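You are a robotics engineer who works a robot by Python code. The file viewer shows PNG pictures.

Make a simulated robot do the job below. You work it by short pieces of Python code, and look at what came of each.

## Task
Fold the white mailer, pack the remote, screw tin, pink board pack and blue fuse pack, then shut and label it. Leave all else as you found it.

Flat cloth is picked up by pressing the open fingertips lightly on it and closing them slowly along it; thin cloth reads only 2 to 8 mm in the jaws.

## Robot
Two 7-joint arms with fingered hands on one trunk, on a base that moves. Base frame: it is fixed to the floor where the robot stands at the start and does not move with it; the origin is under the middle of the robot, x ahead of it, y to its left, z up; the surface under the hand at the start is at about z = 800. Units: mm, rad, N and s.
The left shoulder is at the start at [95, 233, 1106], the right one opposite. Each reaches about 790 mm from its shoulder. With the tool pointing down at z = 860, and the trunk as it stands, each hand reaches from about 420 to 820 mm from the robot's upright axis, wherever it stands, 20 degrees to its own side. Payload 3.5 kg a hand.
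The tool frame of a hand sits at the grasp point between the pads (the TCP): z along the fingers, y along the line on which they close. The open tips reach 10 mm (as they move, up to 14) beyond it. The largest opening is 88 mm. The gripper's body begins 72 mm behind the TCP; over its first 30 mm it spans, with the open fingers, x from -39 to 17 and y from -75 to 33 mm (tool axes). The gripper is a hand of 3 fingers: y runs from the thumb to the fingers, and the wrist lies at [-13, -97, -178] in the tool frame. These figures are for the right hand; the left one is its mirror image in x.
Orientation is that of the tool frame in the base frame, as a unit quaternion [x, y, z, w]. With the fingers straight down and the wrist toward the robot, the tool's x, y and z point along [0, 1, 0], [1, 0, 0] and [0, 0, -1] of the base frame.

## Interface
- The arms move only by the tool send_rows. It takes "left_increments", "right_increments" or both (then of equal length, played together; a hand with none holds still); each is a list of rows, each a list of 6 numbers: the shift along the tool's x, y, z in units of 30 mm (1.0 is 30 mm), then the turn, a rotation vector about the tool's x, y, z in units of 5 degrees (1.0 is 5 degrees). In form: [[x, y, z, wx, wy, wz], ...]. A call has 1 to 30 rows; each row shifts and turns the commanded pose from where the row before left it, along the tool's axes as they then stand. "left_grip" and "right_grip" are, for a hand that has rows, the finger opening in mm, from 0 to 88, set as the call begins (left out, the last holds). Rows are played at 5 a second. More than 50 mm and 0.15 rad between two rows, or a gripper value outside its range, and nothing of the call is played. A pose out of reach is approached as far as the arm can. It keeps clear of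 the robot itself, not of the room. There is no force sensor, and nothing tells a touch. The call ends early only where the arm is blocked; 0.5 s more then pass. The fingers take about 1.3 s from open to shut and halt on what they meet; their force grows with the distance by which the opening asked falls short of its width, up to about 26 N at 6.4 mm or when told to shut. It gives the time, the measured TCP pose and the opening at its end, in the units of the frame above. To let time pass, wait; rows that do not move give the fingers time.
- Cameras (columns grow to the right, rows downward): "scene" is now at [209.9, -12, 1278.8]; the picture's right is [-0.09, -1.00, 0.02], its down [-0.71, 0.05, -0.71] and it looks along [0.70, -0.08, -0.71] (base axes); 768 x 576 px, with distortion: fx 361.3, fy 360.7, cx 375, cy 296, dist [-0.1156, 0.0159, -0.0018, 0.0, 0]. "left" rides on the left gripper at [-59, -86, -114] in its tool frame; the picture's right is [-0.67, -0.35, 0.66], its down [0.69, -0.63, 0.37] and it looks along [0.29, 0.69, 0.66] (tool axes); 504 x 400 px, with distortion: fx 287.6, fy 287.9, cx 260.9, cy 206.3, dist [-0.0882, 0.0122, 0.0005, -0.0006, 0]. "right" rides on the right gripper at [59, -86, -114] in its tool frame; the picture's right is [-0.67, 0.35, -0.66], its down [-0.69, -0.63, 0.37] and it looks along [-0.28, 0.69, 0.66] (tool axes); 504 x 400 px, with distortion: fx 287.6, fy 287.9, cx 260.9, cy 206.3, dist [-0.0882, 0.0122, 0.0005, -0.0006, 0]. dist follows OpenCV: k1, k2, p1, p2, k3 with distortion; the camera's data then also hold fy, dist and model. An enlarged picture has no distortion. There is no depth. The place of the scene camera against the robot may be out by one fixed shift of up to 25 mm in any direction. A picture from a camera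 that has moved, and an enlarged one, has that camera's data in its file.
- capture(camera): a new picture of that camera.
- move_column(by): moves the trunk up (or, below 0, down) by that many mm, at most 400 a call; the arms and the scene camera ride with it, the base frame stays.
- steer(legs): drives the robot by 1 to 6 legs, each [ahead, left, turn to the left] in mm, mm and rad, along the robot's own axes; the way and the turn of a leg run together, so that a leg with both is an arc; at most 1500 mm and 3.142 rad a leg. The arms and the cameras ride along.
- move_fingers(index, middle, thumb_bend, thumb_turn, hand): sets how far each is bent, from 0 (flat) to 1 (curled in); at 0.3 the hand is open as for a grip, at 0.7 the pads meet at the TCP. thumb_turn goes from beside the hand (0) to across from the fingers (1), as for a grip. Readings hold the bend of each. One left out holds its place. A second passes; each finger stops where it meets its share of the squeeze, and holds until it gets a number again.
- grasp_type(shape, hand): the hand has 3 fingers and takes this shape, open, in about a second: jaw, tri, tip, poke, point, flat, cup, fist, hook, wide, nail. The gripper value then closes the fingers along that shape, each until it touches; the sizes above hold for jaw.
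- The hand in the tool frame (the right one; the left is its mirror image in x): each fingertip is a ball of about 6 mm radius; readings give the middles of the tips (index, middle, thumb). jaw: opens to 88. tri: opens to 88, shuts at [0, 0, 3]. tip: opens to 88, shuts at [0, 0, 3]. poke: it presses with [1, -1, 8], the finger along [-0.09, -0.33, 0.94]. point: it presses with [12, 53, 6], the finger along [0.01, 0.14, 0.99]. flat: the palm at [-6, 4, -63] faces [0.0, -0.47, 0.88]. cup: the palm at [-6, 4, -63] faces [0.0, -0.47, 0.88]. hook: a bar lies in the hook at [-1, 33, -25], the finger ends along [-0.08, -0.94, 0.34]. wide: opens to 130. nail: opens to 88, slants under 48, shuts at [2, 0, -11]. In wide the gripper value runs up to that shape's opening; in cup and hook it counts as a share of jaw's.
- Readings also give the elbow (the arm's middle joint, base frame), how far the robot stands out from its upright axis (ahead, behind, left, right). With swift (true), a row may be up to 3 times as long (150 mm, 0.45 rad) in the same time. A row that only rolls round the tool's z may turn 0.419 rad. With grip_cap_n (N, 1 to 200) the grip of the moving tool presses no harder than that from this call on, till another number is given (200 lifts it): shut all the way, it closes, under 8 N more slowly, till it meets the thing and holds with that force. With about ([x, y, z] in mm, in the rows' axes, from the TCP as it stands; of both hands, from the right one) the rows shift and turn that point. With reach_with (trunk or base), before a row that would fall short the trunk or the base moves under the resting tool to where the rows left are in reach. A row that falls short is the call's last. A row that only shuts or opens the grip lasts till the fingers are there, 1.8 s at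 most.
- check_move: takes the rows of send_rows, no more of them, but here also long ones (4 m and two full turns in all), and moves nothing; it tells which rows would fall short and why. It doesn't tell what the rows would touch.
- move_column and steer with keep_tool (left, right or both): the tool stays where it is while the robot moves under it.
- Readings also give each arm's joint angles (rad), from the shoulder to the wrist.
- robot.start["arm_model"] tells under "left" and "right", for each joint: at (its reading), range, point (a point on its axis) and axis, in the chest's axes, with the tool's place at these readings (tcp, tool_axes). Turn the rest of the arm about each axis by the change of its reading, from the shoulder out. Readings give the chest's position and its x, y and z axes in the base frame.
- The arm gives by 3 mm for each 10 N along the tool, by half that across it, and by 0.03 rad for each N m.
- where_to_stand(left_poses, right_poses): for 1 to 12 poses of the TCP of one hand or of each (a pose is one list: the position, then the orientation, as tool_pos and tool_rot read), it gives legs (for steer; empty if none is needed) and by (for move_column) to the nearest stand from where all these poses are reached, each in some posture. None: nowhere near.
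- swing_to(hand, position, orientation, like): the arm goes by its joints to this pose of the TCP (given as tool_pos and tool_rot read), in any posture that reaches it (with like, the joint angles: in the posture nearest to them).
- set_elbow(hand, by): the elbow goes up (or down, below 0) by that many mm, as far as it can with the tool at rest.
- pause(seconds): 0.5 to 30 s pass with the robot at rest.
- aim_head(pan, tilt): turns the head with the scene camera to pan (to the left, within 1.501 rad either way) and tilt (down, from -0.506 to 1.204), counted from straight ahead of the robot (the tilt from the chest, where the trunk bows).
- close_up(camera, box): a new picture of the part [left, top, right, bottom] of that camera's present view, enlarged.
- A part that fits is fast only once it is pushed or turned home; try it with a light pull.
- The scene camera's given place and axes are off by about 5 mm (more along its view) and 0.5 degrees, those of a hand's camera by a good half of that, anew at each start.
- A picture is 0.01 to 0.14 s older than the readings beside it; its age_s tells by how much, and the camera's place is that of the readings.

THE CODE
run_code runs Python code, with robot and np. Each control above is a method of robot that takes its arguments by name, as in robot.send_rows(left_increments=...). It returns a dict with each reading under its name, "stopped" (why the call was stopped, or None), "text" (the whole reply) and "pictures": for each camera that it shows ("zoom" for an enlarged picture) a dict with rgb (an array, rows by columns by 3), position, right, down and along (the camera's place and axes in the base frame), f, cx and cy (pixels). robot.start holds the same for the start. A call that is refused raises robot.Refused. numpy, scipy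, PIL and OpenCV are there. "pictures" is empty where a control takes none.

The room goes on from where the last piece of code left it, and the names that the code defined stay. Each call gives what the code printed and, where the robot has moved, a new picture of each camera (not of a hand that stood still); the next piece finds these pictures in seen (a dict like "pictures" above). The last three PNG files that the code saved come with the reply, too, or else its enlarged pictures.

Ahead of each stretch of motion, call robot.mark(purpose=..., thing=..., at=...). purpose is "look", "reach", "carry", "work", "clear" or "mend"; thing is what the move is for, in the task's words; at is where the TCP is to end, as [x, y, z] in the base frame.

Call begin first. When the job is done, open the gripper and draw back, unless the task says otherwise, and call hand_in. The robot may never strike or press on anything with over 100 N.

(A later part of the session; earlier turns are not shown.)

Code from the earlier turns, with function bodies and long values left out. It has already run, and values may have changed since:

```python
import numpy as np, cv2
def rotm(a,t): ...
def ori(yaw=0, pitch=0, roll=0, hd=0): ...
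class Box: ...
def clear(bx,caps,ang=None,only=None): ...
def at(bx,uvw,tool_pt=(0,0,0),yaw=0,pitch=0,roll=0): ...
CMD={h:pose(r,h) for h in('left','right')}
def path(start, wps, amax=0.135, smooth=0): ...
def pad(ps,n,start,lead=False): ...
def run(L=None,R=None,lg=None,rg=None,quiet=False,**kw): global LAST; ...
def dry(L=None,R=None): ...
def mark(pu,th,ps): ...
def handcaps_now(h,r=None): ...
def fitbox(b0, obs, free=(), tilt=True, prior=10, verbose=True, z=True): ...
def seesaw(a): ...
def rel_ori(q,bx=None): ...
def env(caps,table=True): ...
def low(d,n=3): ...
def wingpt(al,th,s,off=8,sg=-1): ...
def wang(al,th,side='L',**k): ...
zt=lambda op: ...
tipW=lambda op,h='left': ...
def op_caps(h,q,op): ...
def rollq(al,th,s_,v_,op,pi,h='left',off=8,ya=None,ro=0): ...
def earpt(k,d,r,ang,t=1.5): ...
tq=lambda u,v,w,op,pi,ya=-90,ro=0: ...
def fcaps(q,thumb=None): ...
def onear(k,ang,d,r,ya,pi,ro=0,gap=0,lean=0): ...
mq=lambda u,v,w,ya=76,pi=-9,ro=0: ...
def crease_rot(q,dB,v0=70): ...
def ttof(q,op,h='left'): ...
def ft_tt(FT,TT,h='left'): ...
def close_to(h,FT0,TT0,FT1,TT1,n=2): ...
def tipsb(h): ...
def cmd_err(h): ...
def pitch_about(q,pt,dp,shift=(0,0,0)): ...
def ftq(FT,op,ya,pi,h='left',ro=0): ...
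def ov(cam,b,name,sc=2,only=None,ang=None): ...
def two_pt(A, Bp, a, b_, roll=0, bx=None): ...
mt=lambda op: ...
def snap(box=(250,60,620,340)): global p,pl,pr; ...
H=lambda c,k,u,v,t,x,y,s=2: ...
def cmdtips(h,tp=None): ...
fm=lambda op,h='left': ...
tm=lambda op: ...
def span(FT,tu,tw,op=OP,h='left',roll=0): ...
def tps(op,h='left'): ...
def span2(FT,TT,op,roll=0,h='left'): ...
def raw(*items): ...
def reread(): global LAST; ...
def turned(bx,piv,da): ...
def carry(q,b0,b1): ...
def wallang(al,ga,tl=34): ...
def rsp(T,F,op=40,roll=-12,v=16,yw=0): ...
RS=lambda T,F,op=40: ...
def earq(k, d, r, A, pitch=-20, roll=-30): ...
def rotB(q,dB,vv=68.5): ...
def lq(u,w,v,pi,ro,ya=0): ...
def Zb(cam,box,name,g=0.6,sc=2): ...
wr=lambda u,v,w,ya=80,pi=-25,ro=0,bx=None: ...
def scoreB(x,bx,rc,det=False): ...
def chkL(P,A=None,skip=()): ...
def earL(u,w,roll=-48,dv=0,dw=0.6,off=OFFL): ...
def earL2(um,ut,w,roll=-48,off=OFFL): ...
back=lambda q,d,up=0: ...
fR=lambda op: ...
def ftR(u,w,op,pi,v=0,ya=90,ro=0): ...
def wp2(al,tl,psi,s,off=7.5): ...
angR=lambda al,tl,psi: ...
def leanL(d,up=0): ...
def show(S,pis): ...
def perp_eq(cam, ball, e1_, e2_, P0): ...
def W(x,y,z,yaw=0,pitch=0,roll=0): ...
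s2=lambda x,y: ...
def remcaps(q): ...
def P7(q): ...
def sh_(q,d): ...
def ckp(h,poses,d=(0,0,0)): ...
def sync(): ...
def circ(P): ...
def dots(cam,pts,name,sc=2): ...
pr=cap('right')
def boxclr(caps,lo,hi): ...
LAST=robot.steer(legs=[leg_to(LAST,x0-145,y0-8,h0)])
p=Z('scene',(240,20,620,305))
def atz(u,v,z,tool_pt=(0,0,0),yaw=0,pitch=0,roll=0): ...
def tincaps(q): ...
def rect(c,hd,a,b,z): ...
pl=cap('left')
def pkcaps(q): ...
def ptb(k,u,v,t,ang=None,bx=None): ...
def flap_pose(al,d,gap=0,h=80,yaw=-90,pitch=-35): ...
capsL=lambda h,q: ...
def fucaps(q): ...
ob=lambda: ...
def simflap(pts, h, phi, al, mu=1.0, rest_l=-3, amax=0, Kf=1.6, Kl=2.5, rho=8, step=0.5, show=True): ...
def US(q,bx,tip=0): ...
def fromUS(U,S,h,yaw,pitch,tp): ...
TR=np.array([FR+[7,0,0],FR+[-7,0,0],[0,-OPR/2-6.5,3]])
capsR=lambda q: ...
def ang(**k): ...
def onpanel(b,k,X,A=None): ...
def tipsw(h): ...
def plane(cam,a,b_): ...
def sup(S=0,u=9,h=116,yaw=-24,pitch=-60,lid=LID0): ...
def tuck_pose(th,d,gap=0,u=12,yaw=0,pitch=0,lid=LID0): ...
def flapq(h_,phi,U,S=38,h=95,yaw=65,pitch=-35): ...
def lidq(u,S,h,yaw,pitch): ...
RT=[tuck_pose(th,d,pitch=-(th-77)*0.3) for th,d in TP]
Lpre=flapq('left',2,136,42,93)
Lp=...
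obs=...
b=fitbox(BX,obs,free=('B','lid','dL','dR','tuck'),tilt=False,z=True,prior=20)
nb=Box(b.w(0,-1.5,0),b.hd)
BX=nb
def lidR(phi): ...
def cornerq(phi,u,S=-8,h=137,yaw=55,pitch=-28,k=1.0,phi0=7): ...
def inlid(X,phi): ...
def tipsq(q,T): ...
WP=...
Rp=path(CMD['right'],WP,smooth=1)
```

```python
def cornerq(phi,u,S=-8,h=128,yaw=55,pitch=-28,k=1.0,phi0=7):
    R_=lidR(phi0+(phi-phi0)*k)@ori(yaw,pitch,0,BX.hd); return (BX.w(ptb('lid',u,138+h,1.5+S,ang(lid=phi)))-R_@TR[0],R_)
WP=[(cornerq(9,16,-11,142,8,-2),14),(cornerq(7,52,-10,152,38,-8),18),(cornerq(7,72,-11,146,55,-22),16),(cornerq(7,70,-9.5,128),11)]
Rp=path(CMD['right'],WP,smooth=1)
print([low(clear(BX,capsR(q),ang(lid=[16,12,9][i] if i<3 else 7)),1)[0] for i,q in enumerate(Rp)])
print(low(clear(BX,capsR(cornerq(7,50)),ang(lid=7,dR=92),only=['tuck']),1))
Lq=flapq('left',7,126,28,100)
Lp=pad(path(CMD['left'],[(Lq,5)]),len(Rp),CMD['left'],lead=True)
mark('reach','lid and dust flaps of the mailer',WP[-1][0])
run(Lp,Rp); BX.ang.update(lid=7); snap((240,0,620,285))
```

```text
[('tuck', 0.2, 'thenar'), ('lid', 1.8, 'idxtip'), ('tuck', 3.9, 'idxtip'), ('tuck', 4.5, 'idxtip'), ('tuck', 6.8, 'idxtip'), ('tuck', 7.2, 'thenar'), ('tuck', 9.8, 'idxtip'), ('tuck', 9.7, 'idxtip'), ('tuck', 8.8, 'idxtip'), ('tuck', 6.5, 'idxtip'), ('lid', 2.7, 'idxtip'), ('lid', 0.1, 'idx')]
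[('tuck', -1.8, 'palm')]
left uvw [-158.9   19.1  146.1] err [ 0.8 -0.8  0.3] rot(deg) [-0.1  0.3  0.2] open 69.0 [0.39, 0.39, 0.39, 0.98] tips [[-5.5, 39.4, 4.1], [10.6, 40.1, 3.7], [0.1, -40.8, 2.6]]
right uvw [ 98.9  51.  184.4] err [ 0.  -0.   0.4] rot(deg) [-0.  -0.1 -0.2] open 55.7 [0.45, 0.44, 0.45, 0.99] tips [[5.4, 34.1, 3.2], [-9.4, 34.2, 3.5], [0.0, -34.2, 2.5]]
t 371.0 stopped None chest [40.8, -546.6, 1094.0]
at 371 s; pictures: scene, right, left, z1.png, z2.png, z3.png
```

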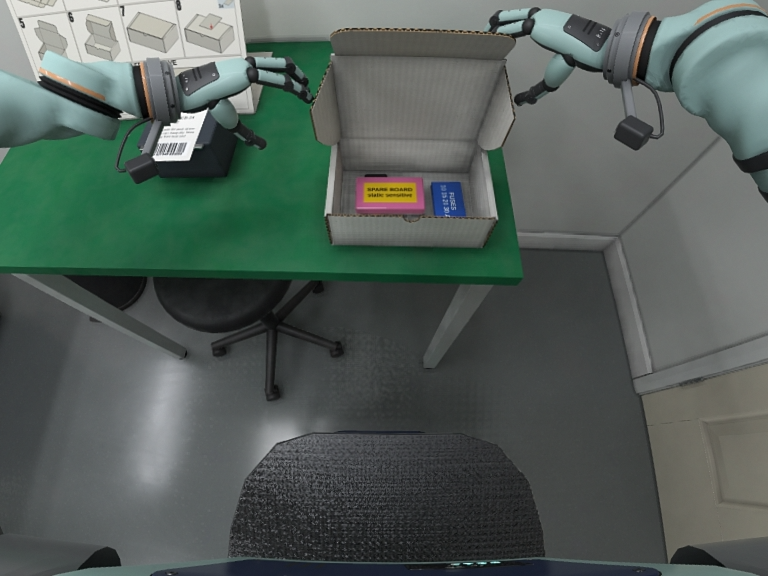

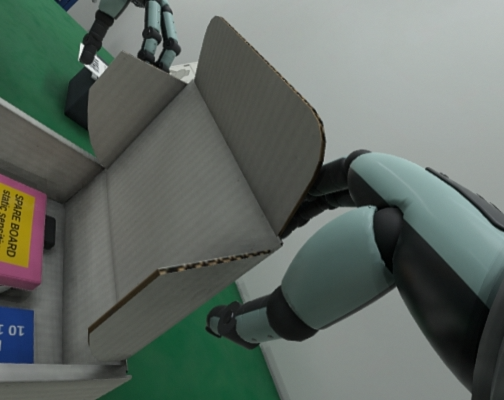

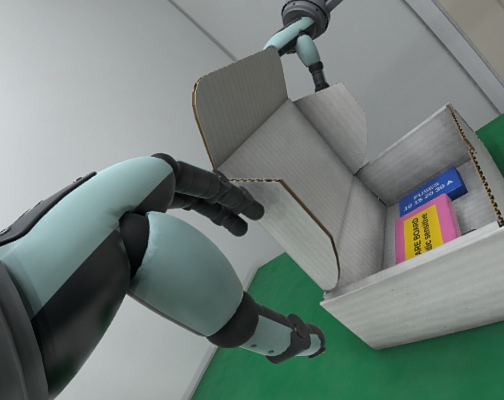

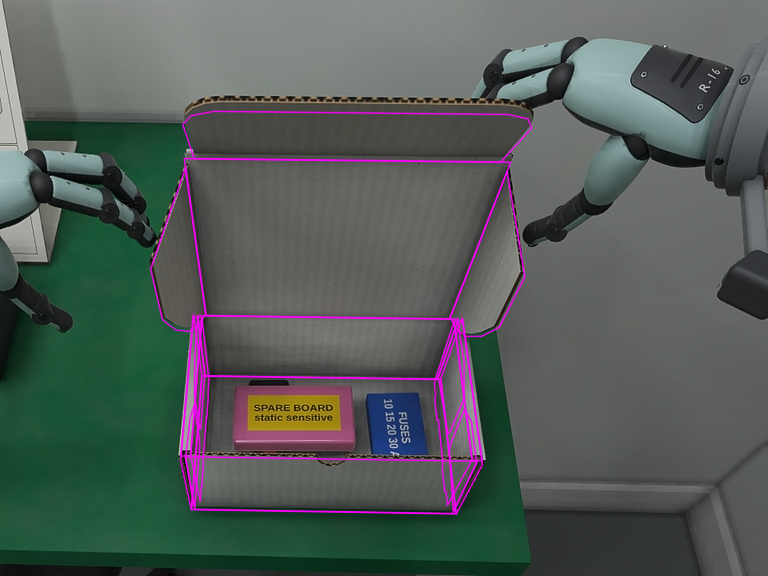

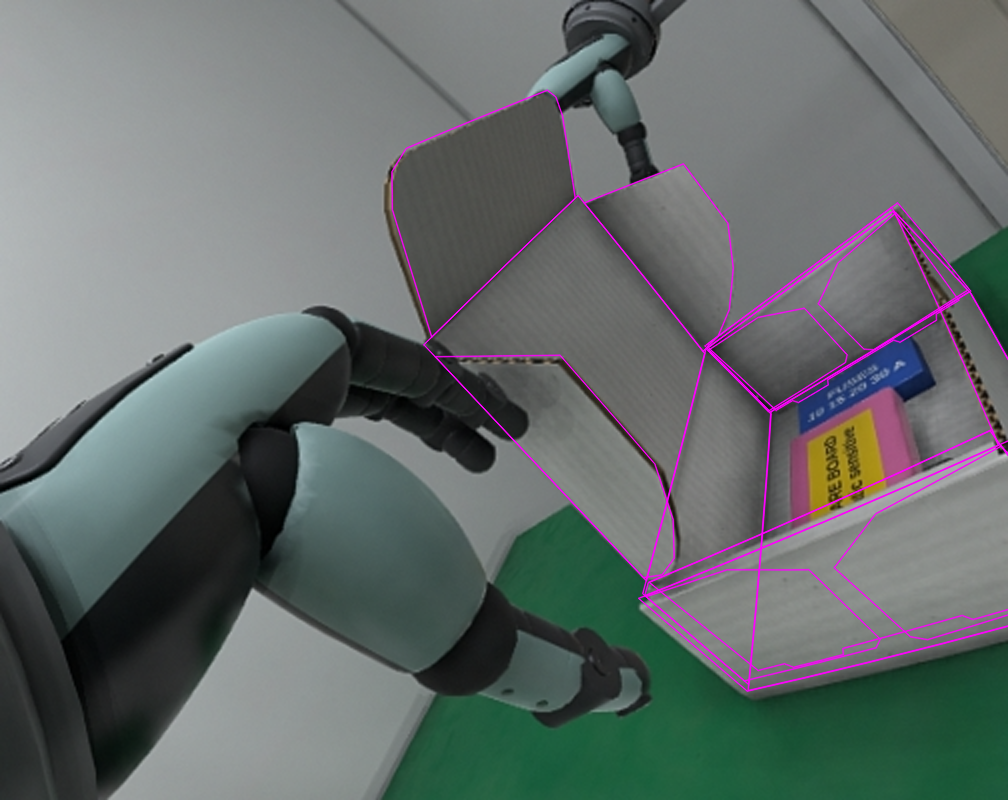

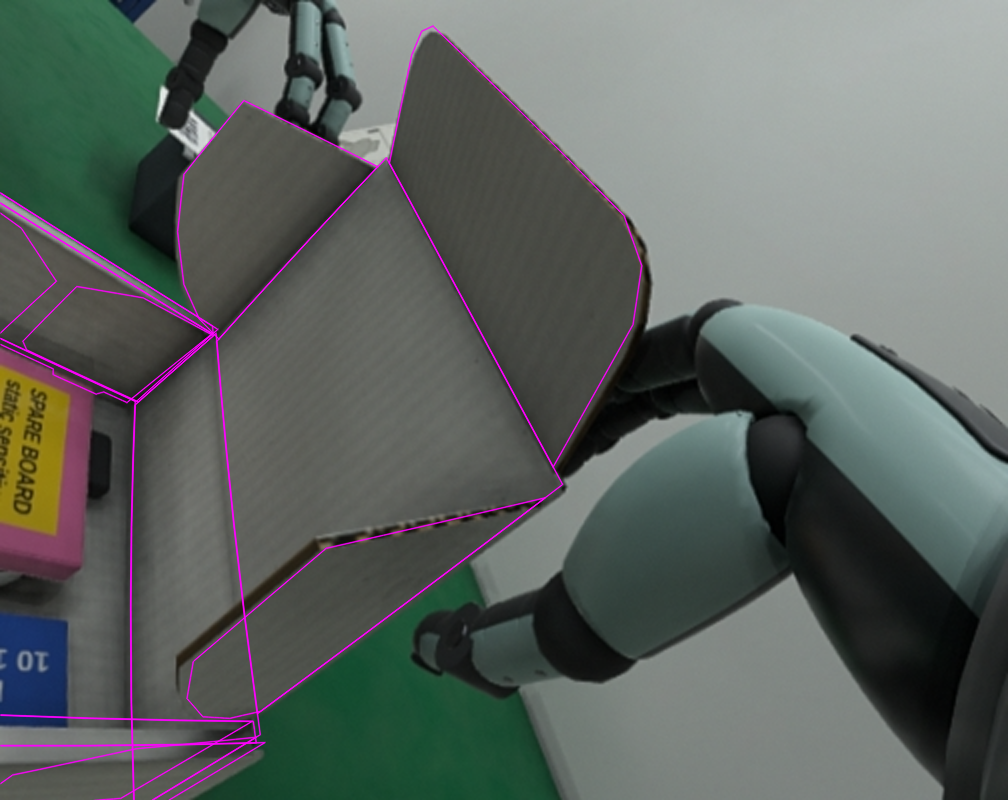

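```python
def cornerq(phi,u,S=-8,h=129,yaw=55,pitch=-32,k=1.0,phi0=7):
    R_=lidR(phi0+(phi-phi0)*k)@ori(yaw,pitch,0,BX.hd); return (BX.w(ptb('lid',u,138+h,1.5+S,ang(lid=phi)))-R_@TR[0],R_)
t=inlid(tipsq(cornerq(7,50),TR),7); print(t,low(clear(BX,capsR(cornerq(7,50)),ang(lid=7,dR=92,tuck=29),only=['tuck']),1)); du=t[2,0]-50
Rp=[cornerq(7,x-du,-9) for x in(116,111,107.5,104.3,101.2)]
Lp=[flapq('left',7,U,28,100) for U in(121,116,110.5,105,100)]
mark('work','dust flaps of the mailer',Rp[-1])
run(Lp,Rp); BX.ang.update(dL=92,dR=92,tuck=29); snap((240,0,620,285))
```

```text
[[ 50.   -8.  129. ]
 [ 58.  -19.5 129. ]
 [100.8  21.7  93.9]] [('tuck', -6.6, 'palm')]
left uvw [-133.6   17.1  144.8] err [ 0.2 -2.8 -1. ] rot(deg) [-0.1  0.3  0.2] open 67.7 [0.4, 0.39, 0.39, 0.98] tips [[-5.0, 39.4, 3.2], [10.6, 40.1, 3.7], [0.1, -40.8, 2.6]]
right uvw [ 79.2  52.4 184.5] err [0.7 1.1 1.7] rot(deg) [-0.1  0.3  0.1] open 56.1 [0.45, 0.44, 0.45, 0.99] tips [[5.4, 34.1, 3.2], [-9.4, 34.2, 3.5], [-0.3, -35.2, 2.2]]
t 372.5 stopped None chest [40.6, -547.0, 1094.0]
at 373 s; pictures: scene, right, left, z1.png, z2.png, z3.png
```

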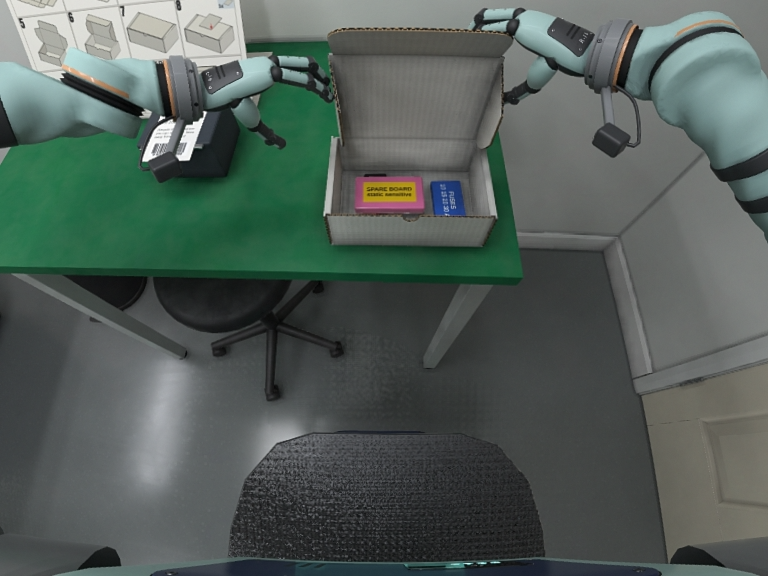

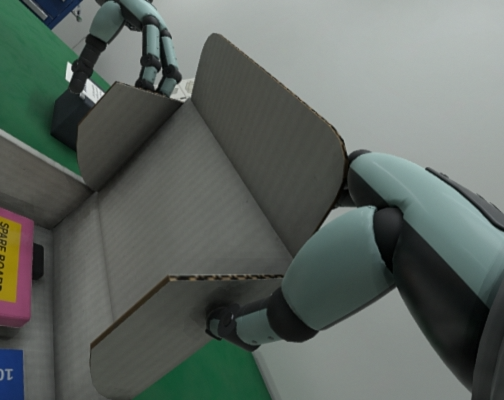

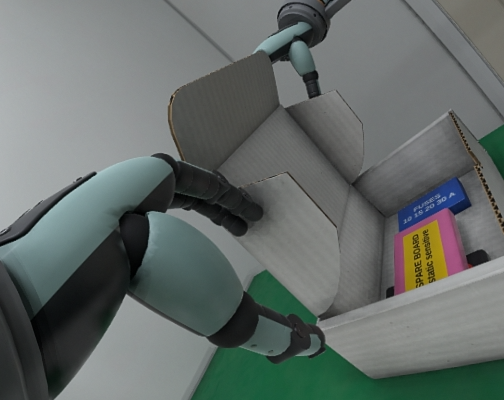

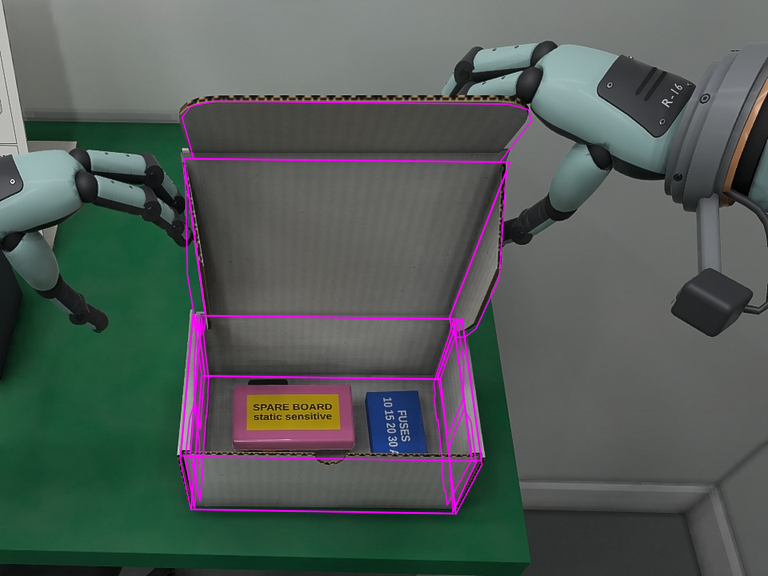

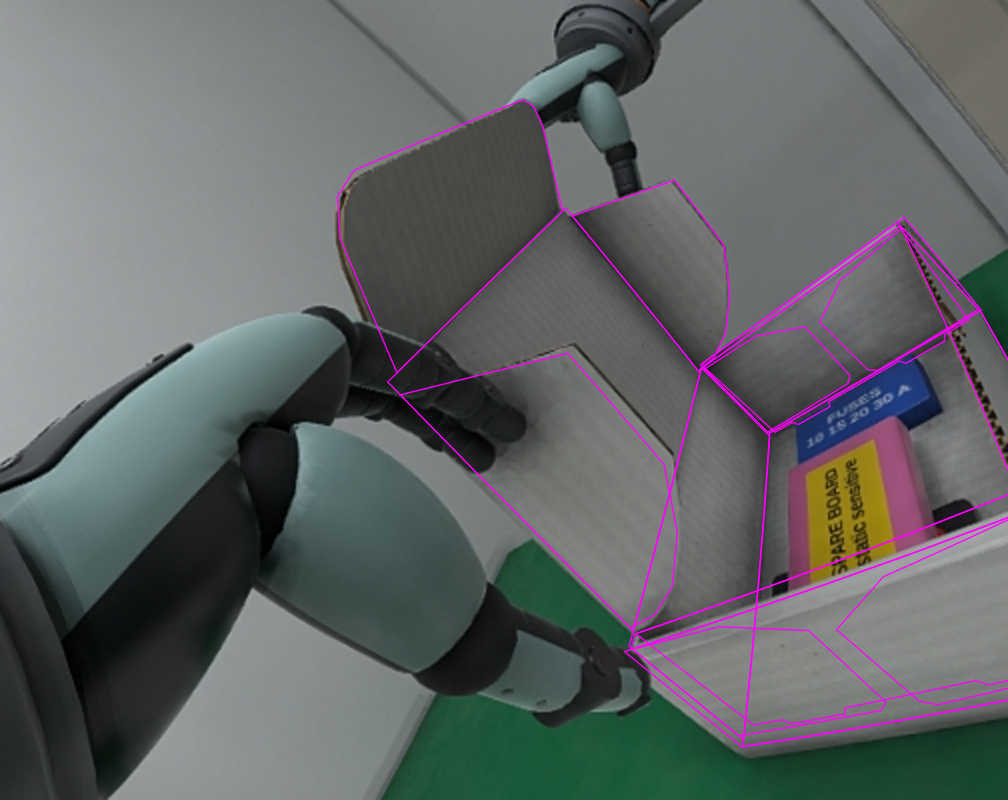

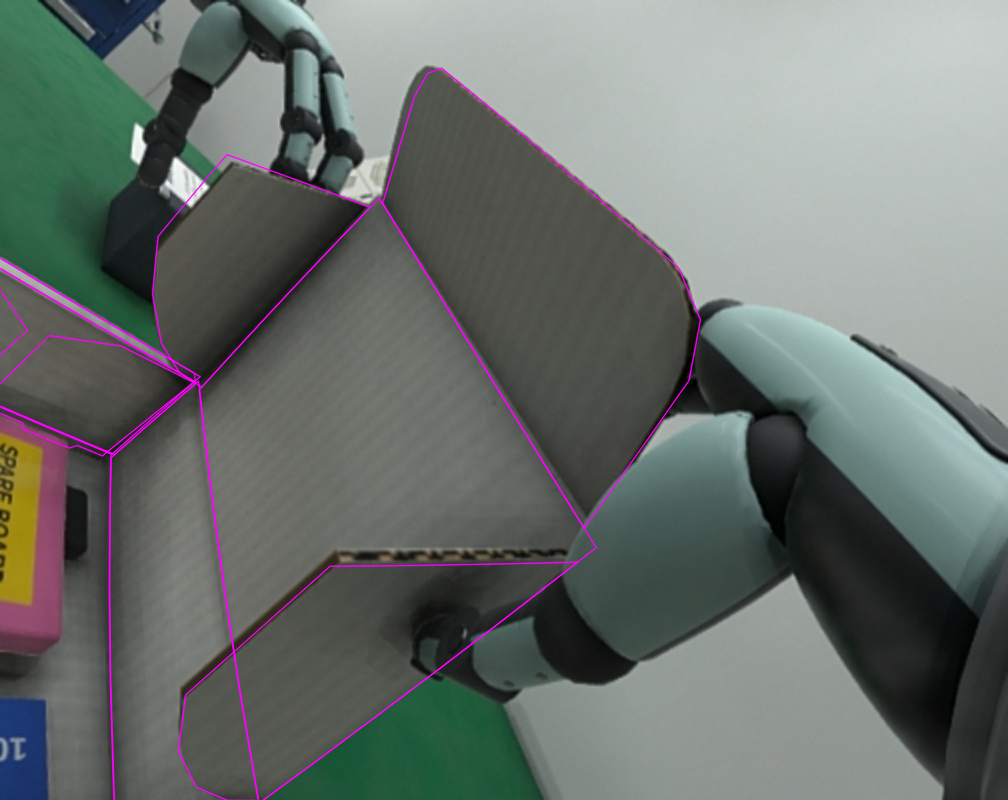

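```python
uR=101.2-du
PH=[11,16,22,28,34]
Rp=[cornerq(f,uR,-7.5,129-(f-7)*0.06) for f in PH]; Lp=[flapq('left',f,101,29,99.5-(f-7)*0.06) for f in PH]
mark('work','lid of the mailer',cornerq(52,uR))
run(Lp,Rp); BX.ang.update(lid=33,dL=96); snap((240,20,620,305))
```

```text
left uvw [-135.1  -19.8  115.4] err [-0.4 -0.8  0.5] rot(deg) [-0.1  0.1 -0.2] open 70.2 [0.39, 0.39, 0.39, 0.98] tips [[-5.6, 39.8, 3.7], [10.6, 40.1, 3.7], [0.1, -40.8, 2.6]]
right uvw [ 77.5   0.2 163. ] err [-1.1 -1.3  3.2] rot(deg) [-0.4  0.1  0.3] open 58.1 [0.44, 0.45, 0.43, 0.99] tips [[5.4, 34.1, 3.2], [-9.4, 34.2, 3.5], [-0.4, -35.2, 3.2]]
t 374.3 stopped None chest [39.2, -546.7, 1092.9]
at 374 s; pictures: scene, right, left, z1.png, z2.png, z3.png
```

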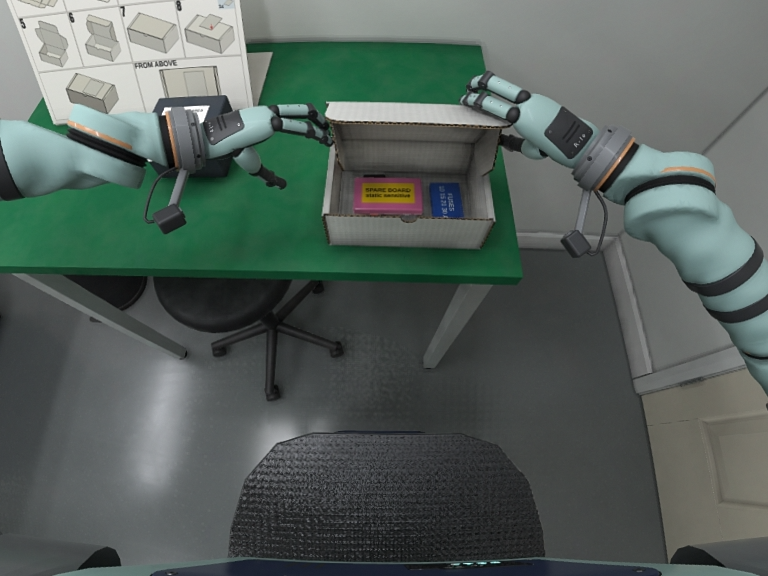

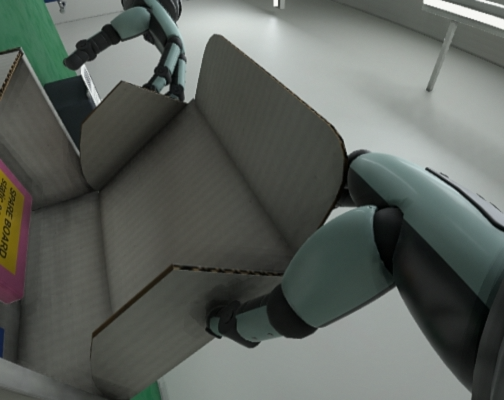

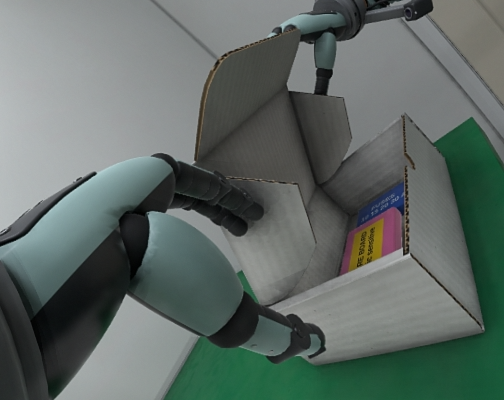

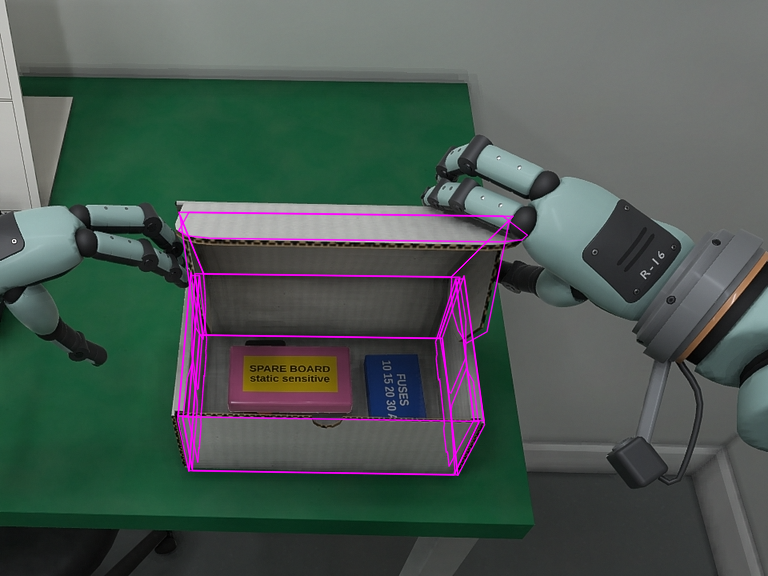

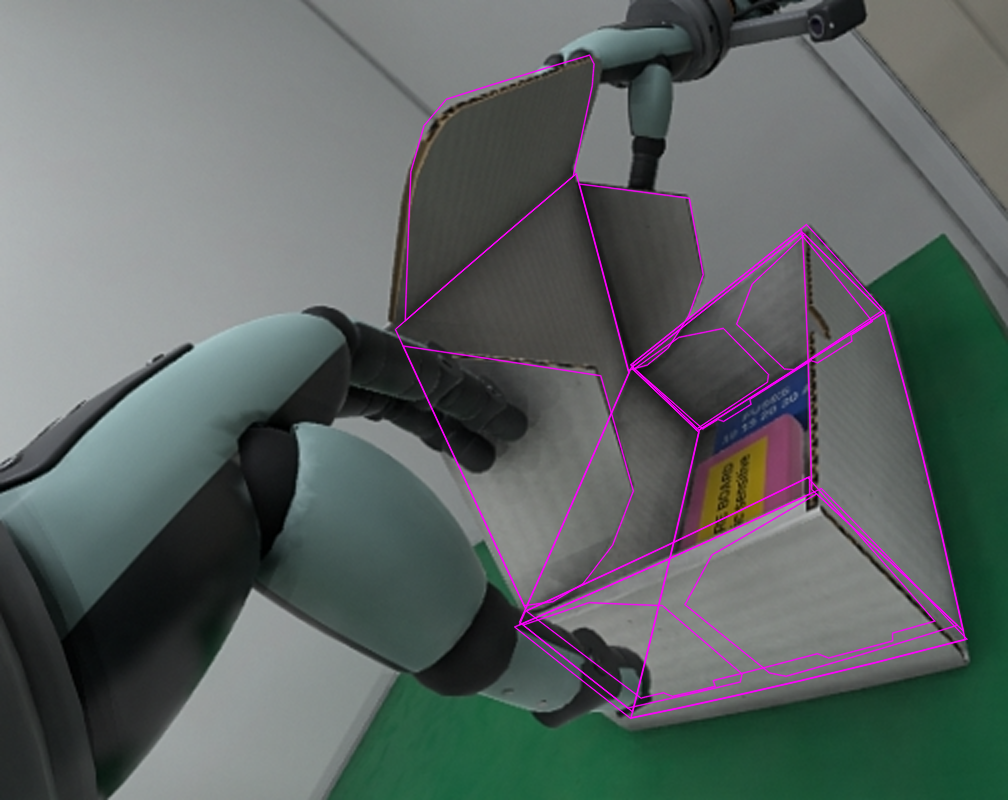

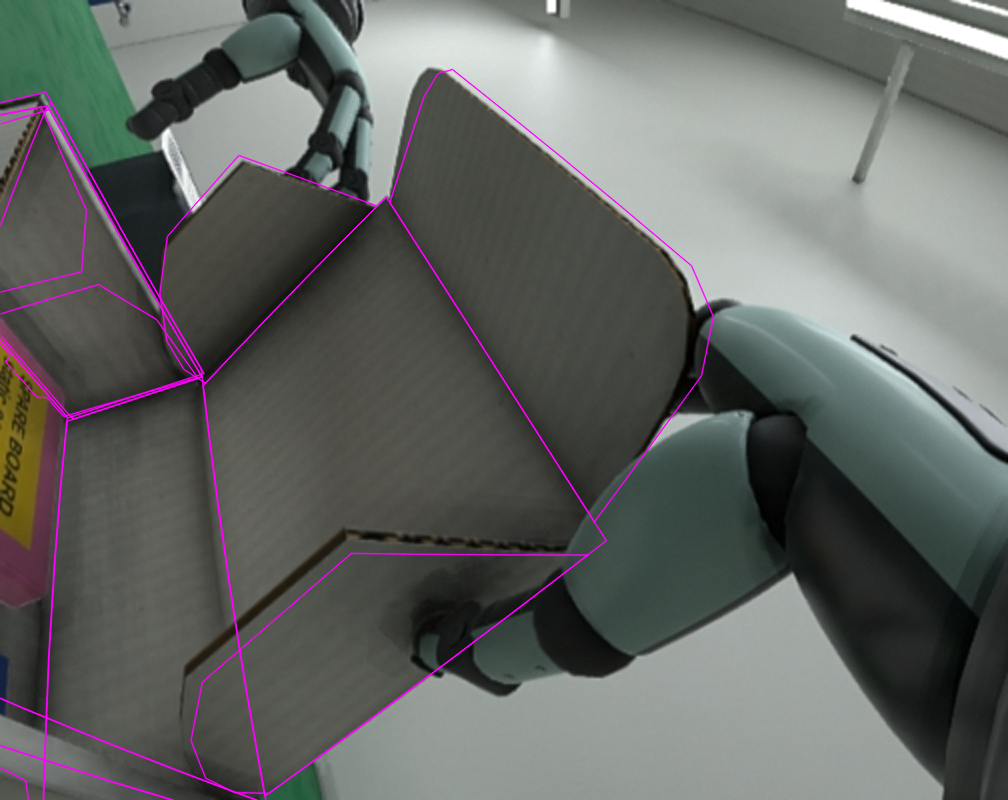

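```python
PH=[40,46,51,56]
Rp=[cornerq(f,uR+(f-34)*0.12,-7.5,127.5,k=1-0.15*(f-34)/22) for f in PH]; Lp=[flapq('left',f,101+(f-34)*0.15,29,98) for f in PH]
A=ang(lid=55,dL=92,dR=92,tuck=33); print(low(clear(BX,capsR(Rp[-1]),A),4),low(clear(BX,capsL('left',Lp[-1]),A),3),inlid(tipsq(Rp[-1],TR),56))
run(Lp,Rp); BX.ang.update(lid=54,dL=92,tuck=33); snap((240,50,620,335))
```

```text
[('tuck', -3.5, 'idx'), ('lid', -3.4, 'idx'), ('dR', -1.2, 'thumbtip'), ('tR', 22.6, 'thumb')] [('dL', -0.6, 'idxtip'), ('lid', 15.7, 'mid'), ('tL', 21.8, 'idxtip')] [[ 53.1  -7.5 127.5]
 [ 61.1 -18.9 126. ]
 [103.8  26.4  96.5]]
left uvw [-138.3  -39.9   82.3] err [-0.2 -2.2  1.6] rot(deg) [-0.2  0.3 -0.1] open 68.5 [0.39, 0.39, 0.39, 0.98] tips [[-4.7, 40.6, 2.7], [10.6, 40.1, 3.7], [0.1, -40.8, 2.6]]
right uvw [ 79.9 -30.4 128.3] err [-1.2 -0.5  1. ] rot(deg) [ 0.  -0.3  0.2] open 45.7 [0.48, 0.5, 0.49, 1.0] tips [[5.4, 29.9, 3.8], [-9.1, 28.0, 2.9], [-0.8, -30.8, 2.0]]
t 375.7 stopped None chest [38.5, -546.6, 1094.0]
at 376 s; pictures: scene, right, left, z1.png, z2.png, z3.png
```

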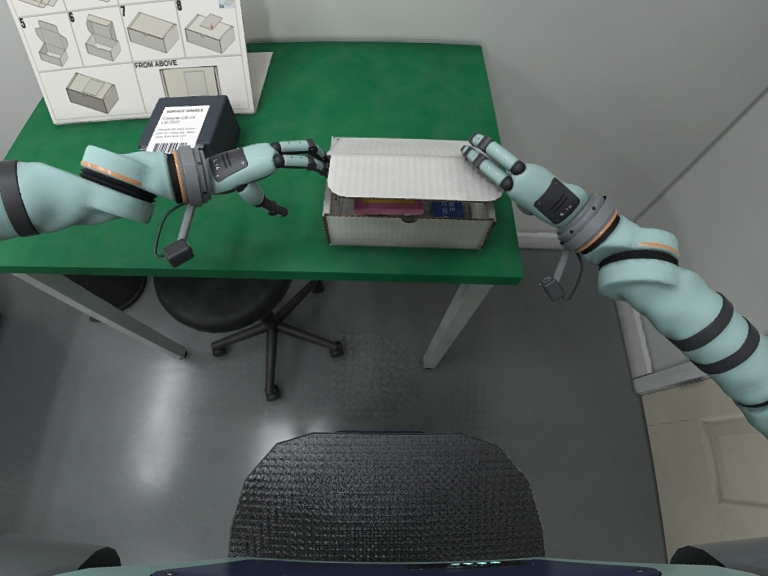

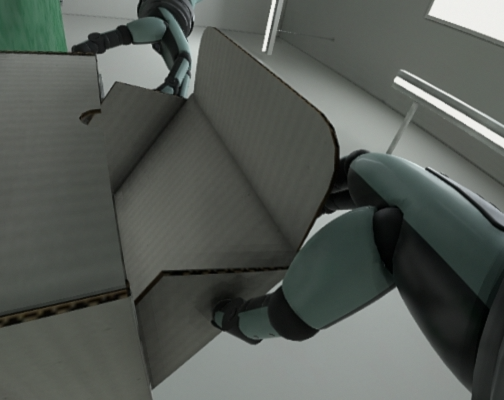

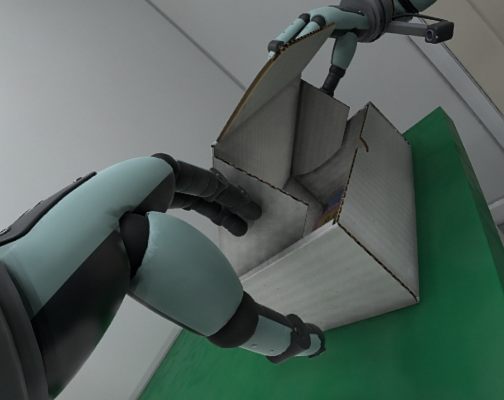

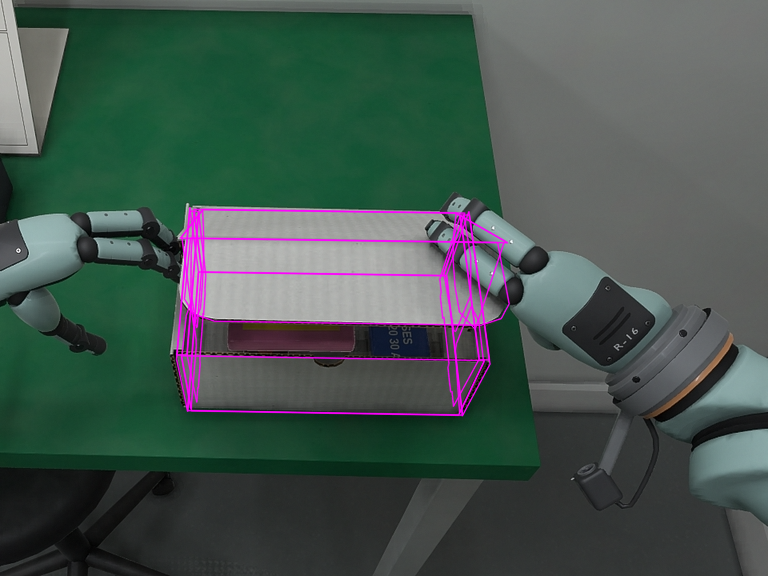

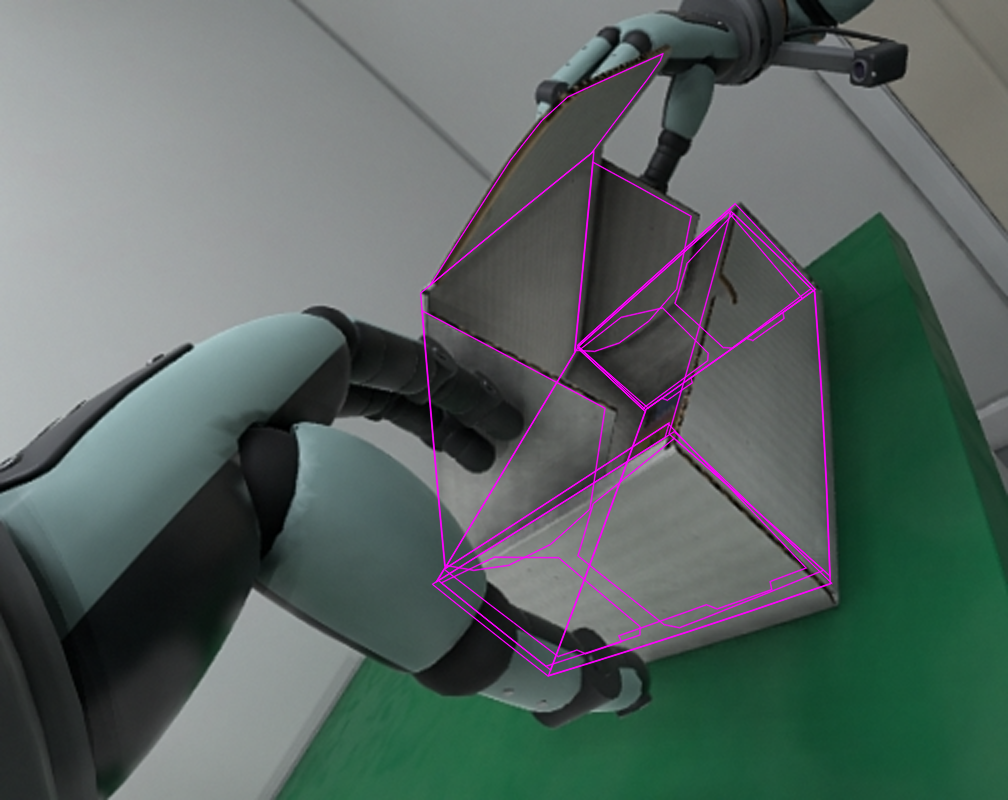

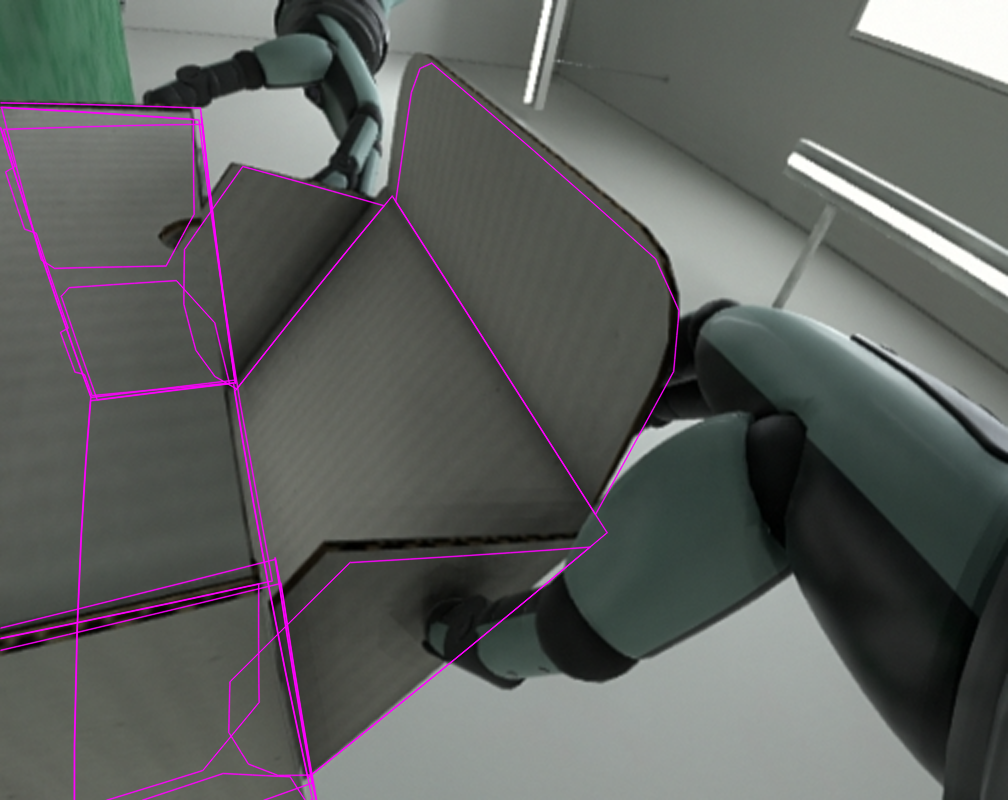

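```python
obs=[H(p,'F',105,-138,1.5,486,357,1),H(p,'F',-105,-138,1.5,174,351,1),H(p,'oR',108,-70.5,0,460,414,1),H(p,'oL',-108,-70.5,0,187,409,1),H(p,'B',-105,138,1.5,190,208,1),H(p,'lid',-98,272,1.5,179,234,1),H(p,'F',0,-129,1.5,327,364,1),
H(pl,'dR',158,245,1.5,698,213),H(pl,'lid',98,272,1.5,600,150),H(pl,'lid',-98,272,1.5,426,291),H(pl,'dL',-158,245,1.5,615,410),H(pl,'F',-105,-138,1.5,671,441),H(pl,'F',105,-138,1.5,738,208),H(pl,'oL',-108,-70.5,0,836,603),H(pl,'tuck',86,331,1.5,668,50),
H(pr,'dR',158,245,1.5,326,545),H(pr,'dL',-158,245,1.5,234,164),H(pr,'F',105,-138,1.5,258,584),H(pr,'F',-105,-138,1.5,194,112),H(pr,'tuck',-74,336,1.5,428,56)]
b=fitbox(BX,obs,free=('F','B','lid','dL','dR','tuck'),tilt=False,z=True,prior=20)
print(onpanel(b,'lid',tipsw('right')),onpanel(b,'dR',tipsw('right'))[2],onpanel(b,'dL',tipsw('left'))[0])
print(LAST['right_joint angles'],LAST['right_elbow'],rel_ori(CMD['right'],b))
```

```text
o [ 527. -585.  802.] rel [-1.5  1.3 -1. ] hd -2.2 tilt [0. 0. 0.] {'oL': 90.0, 'tL': 90.0, 'iL': 90.0, 'F': 90.5, 'B': 92.9, 'eBR': 87.4, 'eFR': 87.0, 'lid': 51.8, 'dR': 92.3, 'oR': 90.0, 'eFL': 90.0, 'eBL': 90.0, 'tR': 90.0, 'iR': 90.0, 'dL': 94.7, 'tuck': 30.6}
res [6.2 4.8 1.5 3.3 3.4 6.3 2.7 2.1 0.6 1.7 0.3 0.3 2.6 3.8 3.3 1.4 0.8 3.8 2.6 0.8]
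[[ 56.2 263.7  -3.4]
 [ 66.1 262.3 -14.1]
 [102.8 235.5  24.2]] [120.5 235.5  -4.2] [-125.9  238.3   -5.6]
[0.358, 0.935, -0.456, 2.21, 0.808, -0.003, -0.583] [151.7, -1015.3, 902.0] [ 96.8 -45.7 -61.6]
at 376 s; pictures: none, as the robot has not moved
```

```python
nb=Box(b.w(0,-1.5,0),b.hd); nb.ang=dict(b.ang); nb.ang.update(B=91,lid=54.5,dL=90,dR=90,tuck=30,F=91); BX=nb
OPR=52; FR=np.array([-2.2,OPR/2+5.8,4.0]); TR=np.array([FR+[7.3,0,0],FR+[-7.3,0,0],[0,-OPR/2-6.5,2.7]])
def onk(k,u,v,A,gap=0,yaw=40,pitch=-48,roll=0,T=None):
    T=TR if T is None else T
    c=ptb(k,u,v,-6.2-gap,A); n=ptb(k,u,v,1,A)-ptb(k,u,v,0,A); R_=ori(yaw,pitch,roll,BX.hd); nt=R_.T@(BX.R@n)
    w=np.clip(0.5+((T[0]-T[1])@nt)/3,0,1); return at(BX,c,T[0]*w+T[1]*(1-w),yaw,pitch,roll)
R0=CMD['right']
W1=cornerq(49,66,-8,130,k=0.85)
W2=onk('tuck',74,272+18,ang(lid=41),1,80,-42,-30)
W3=onk('tuck',68,272+50,ang(lid=37),1,55,-45,-8)
W4=onk('tuck',2,272+55,ang(lid=37),1,42,-48,0)
Rp=path(R0,[(W1,10),(W2,18),(W3,20),(W4,22)],smooth=1)
def lidstop(caps,lo=30,hi=60):
    for ph in range(lo,hi):
        c=clear(BX,caps,ang(lid=ph),only=['lid','tuck'])
        if min(c.values())[0]>=-0.3: return ph
    return hi
for q in Rp:
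    c=capsR(q); ph=lidstop(c); print(BX.b(q[0]+q[1]@TR[0]),ph,low(clear(BX,c,ang(lid=ph)),4))
PUSH=[(42,30,55),(48,33,54.5),(52,42,52.5),(54,54,50),(55,66,47.5),(55,78,45.5),(55,90,43.5),(55,100,42),(55,110,41)]
RPu=[onk('tuck',2,272+d,ang(lid=ph,tuck=th),0,42,-48,0) for ph,th,d in PUSH]
for q,(ph,th,d) in zip(RPu,PUSH): print(ph,th,BX.b(q[0]+q[1]@TR[1]),low(clear(BX,capsR(q),ang(lid=ph,tuck=th)),3),ptb('tuck',0,336,0,ang(lid=ph,tuck=th)))
dry(None,Rp+RPu)
```

```text
[ 61.9 -28.4 154.3] 30 [('dR', 4.0, 'thumbtip'), ('tuck', 13.9, 'mid'), ('lid', 20.0, 'midtip'), ('tR', 33.0, 'thumb')]
[ 66.6 -28.  162.6] 30 [('tuck', 3.8, 'mid'), ('dR', 9.1, 'thumbtip'), ('lid', 15.1, 'midtip'), ('tR', 42.1, 'thumbtip')]
[ 70.2 -30.6 171.7] 45 [('tuck', 0.1, 'idxtip'), ('lid', 2.5, 'idxtip'), ('dR', 13.3, 'thumbtip'), ('tR', 52.5, 'thumbtip')]
[ 72.2 -35.4 180.8] 42 [('tuck', 1.0, 'idxtip'), ('lid', 11.6, 'midtip'), ('dR', 17.0, 'thumbtip'), ('tR', 62.2, 'thumbtip')]
[ 71.6 -42.3 189.1] 40 [('tuck', 1.9, 'idxtip'), ('lid', 18.7, 'midtip'), ('dR', 24.1, 'thumbtip'), ('tR', 69.2, 'thumbtip')]
[ 68.2 -50.1 196.3] 38 [('tuck', 0.7, 'idxtip'), ('lid', 27.8, 'midtip'), ('dR', 34.6, 'thumbtip'), ('tR', 74.3, 'thumbtip')]
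[ 59.  -55.9 200.9] 37 [('tuck', 0.2, 'idxtip'), ('lid', 34.8, 'midtip'), ('dR', 43.6, 'thumbtip'), ('tR', 78.7, 'thumbtip')]
[ 42.1 -58.6 202.7] 37 [('tuck', 0.8, 'idxtip'), ('lid', 37.8, 'midtip'), ('dR', 51.1, 'thumbtip'), ('F', 82.4, 'thumbtip')]
[ 22.  -60.  203.2] 37 [('tuck', 0.8, 'idxtip'), ('lid', 39.2, 'midtip'), ('dR', 63.2, 'thumbtip'), ('F', 82.7, 'thumbtip')]
[  2.  -61.4 203.8] 37 [('tuck', 0.7, 'idxtip'), ('lid', 40.7, 'midtip'), ('dR', 79.3, 'thumb'), ('F', 83.2, 'thumbtip')]
42 30 [ 12.8 -63.2 190.9] [('tuck', -0.3, 'idxtip'), ('lid', 39.9, 'midtip'), ('F', 74.5, 'thumbtip')] [  0.  -83.3 187.6]
48 33 [ 12.3 -75.9 172.6] [('tuck', -0.4, 'idxtip'), ('lid', 39.1, 'midtip'), ('F', 65.3, 'thumbtip')] [  0.  -95.5 167.8]
52 42 [  4.3 -89.1 153.2] [('tuck', -0.5, 'midtip'), ('lid', 43.6, 'midtip'), ('F', 62.0, 'thumbtip')] [   0.  -102.1  146. ]
54 54 [  2.  -90.7 137.4] [('tuck', -0.3, 'midtip'), ('lid', 43.0, 'midtip'), ('F', 56.5, 'thumbtip')] [   0.  -102.   126.9]
55 66 [  2.  -86.6 125.8] [('tuck', -0.3, 'midtip'), ('lid', 40.4, 'midtip'), ('F', 49.7, 'thumbtip')] [  0.  -97.3 111.8]
55 78 [  2.  -80.4 118.4] [('tuck', -0.3, 'midtip'), ('lid', 37.0, 'mid'), ('F', 42.6, 'thumbtip')] [  0.  -89.4 101. ]
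55 90 [  2.  -73.  112.7] [('tuck', -0.3, 'midtip'), ('lid', 32.5, 'mid'), ('F', 35.1, 'thumbtip')] [  0.  -79.3  92.2]
55 100 [  2.  -66.4 109.2] [('tuck', -0.3, 'midtip'), ('lid', 27.9, 'mid'), ('F', 28.5, 'thumbtip')] [  0.  -69.7  86.6]
55 110 [  2.  -59.7 106.5] [('tuck', -0.3, 'midtip'), ('F', 21.7, 'thumbtip'), ('lid', 22.0, 'mid')] [  0.  -59.2  82.7]
19 rows; ['right hand would fall short: row 11, 12, 13 (row 11: joint 4 at its end (1 is at the shoulder); short by 18.0 mm and 0.0 rad; another posture of the arm reaches the last pose; with reach_with the robot looks for a place from which the rows are in reach)']
at 376 s; pictures: scene
```

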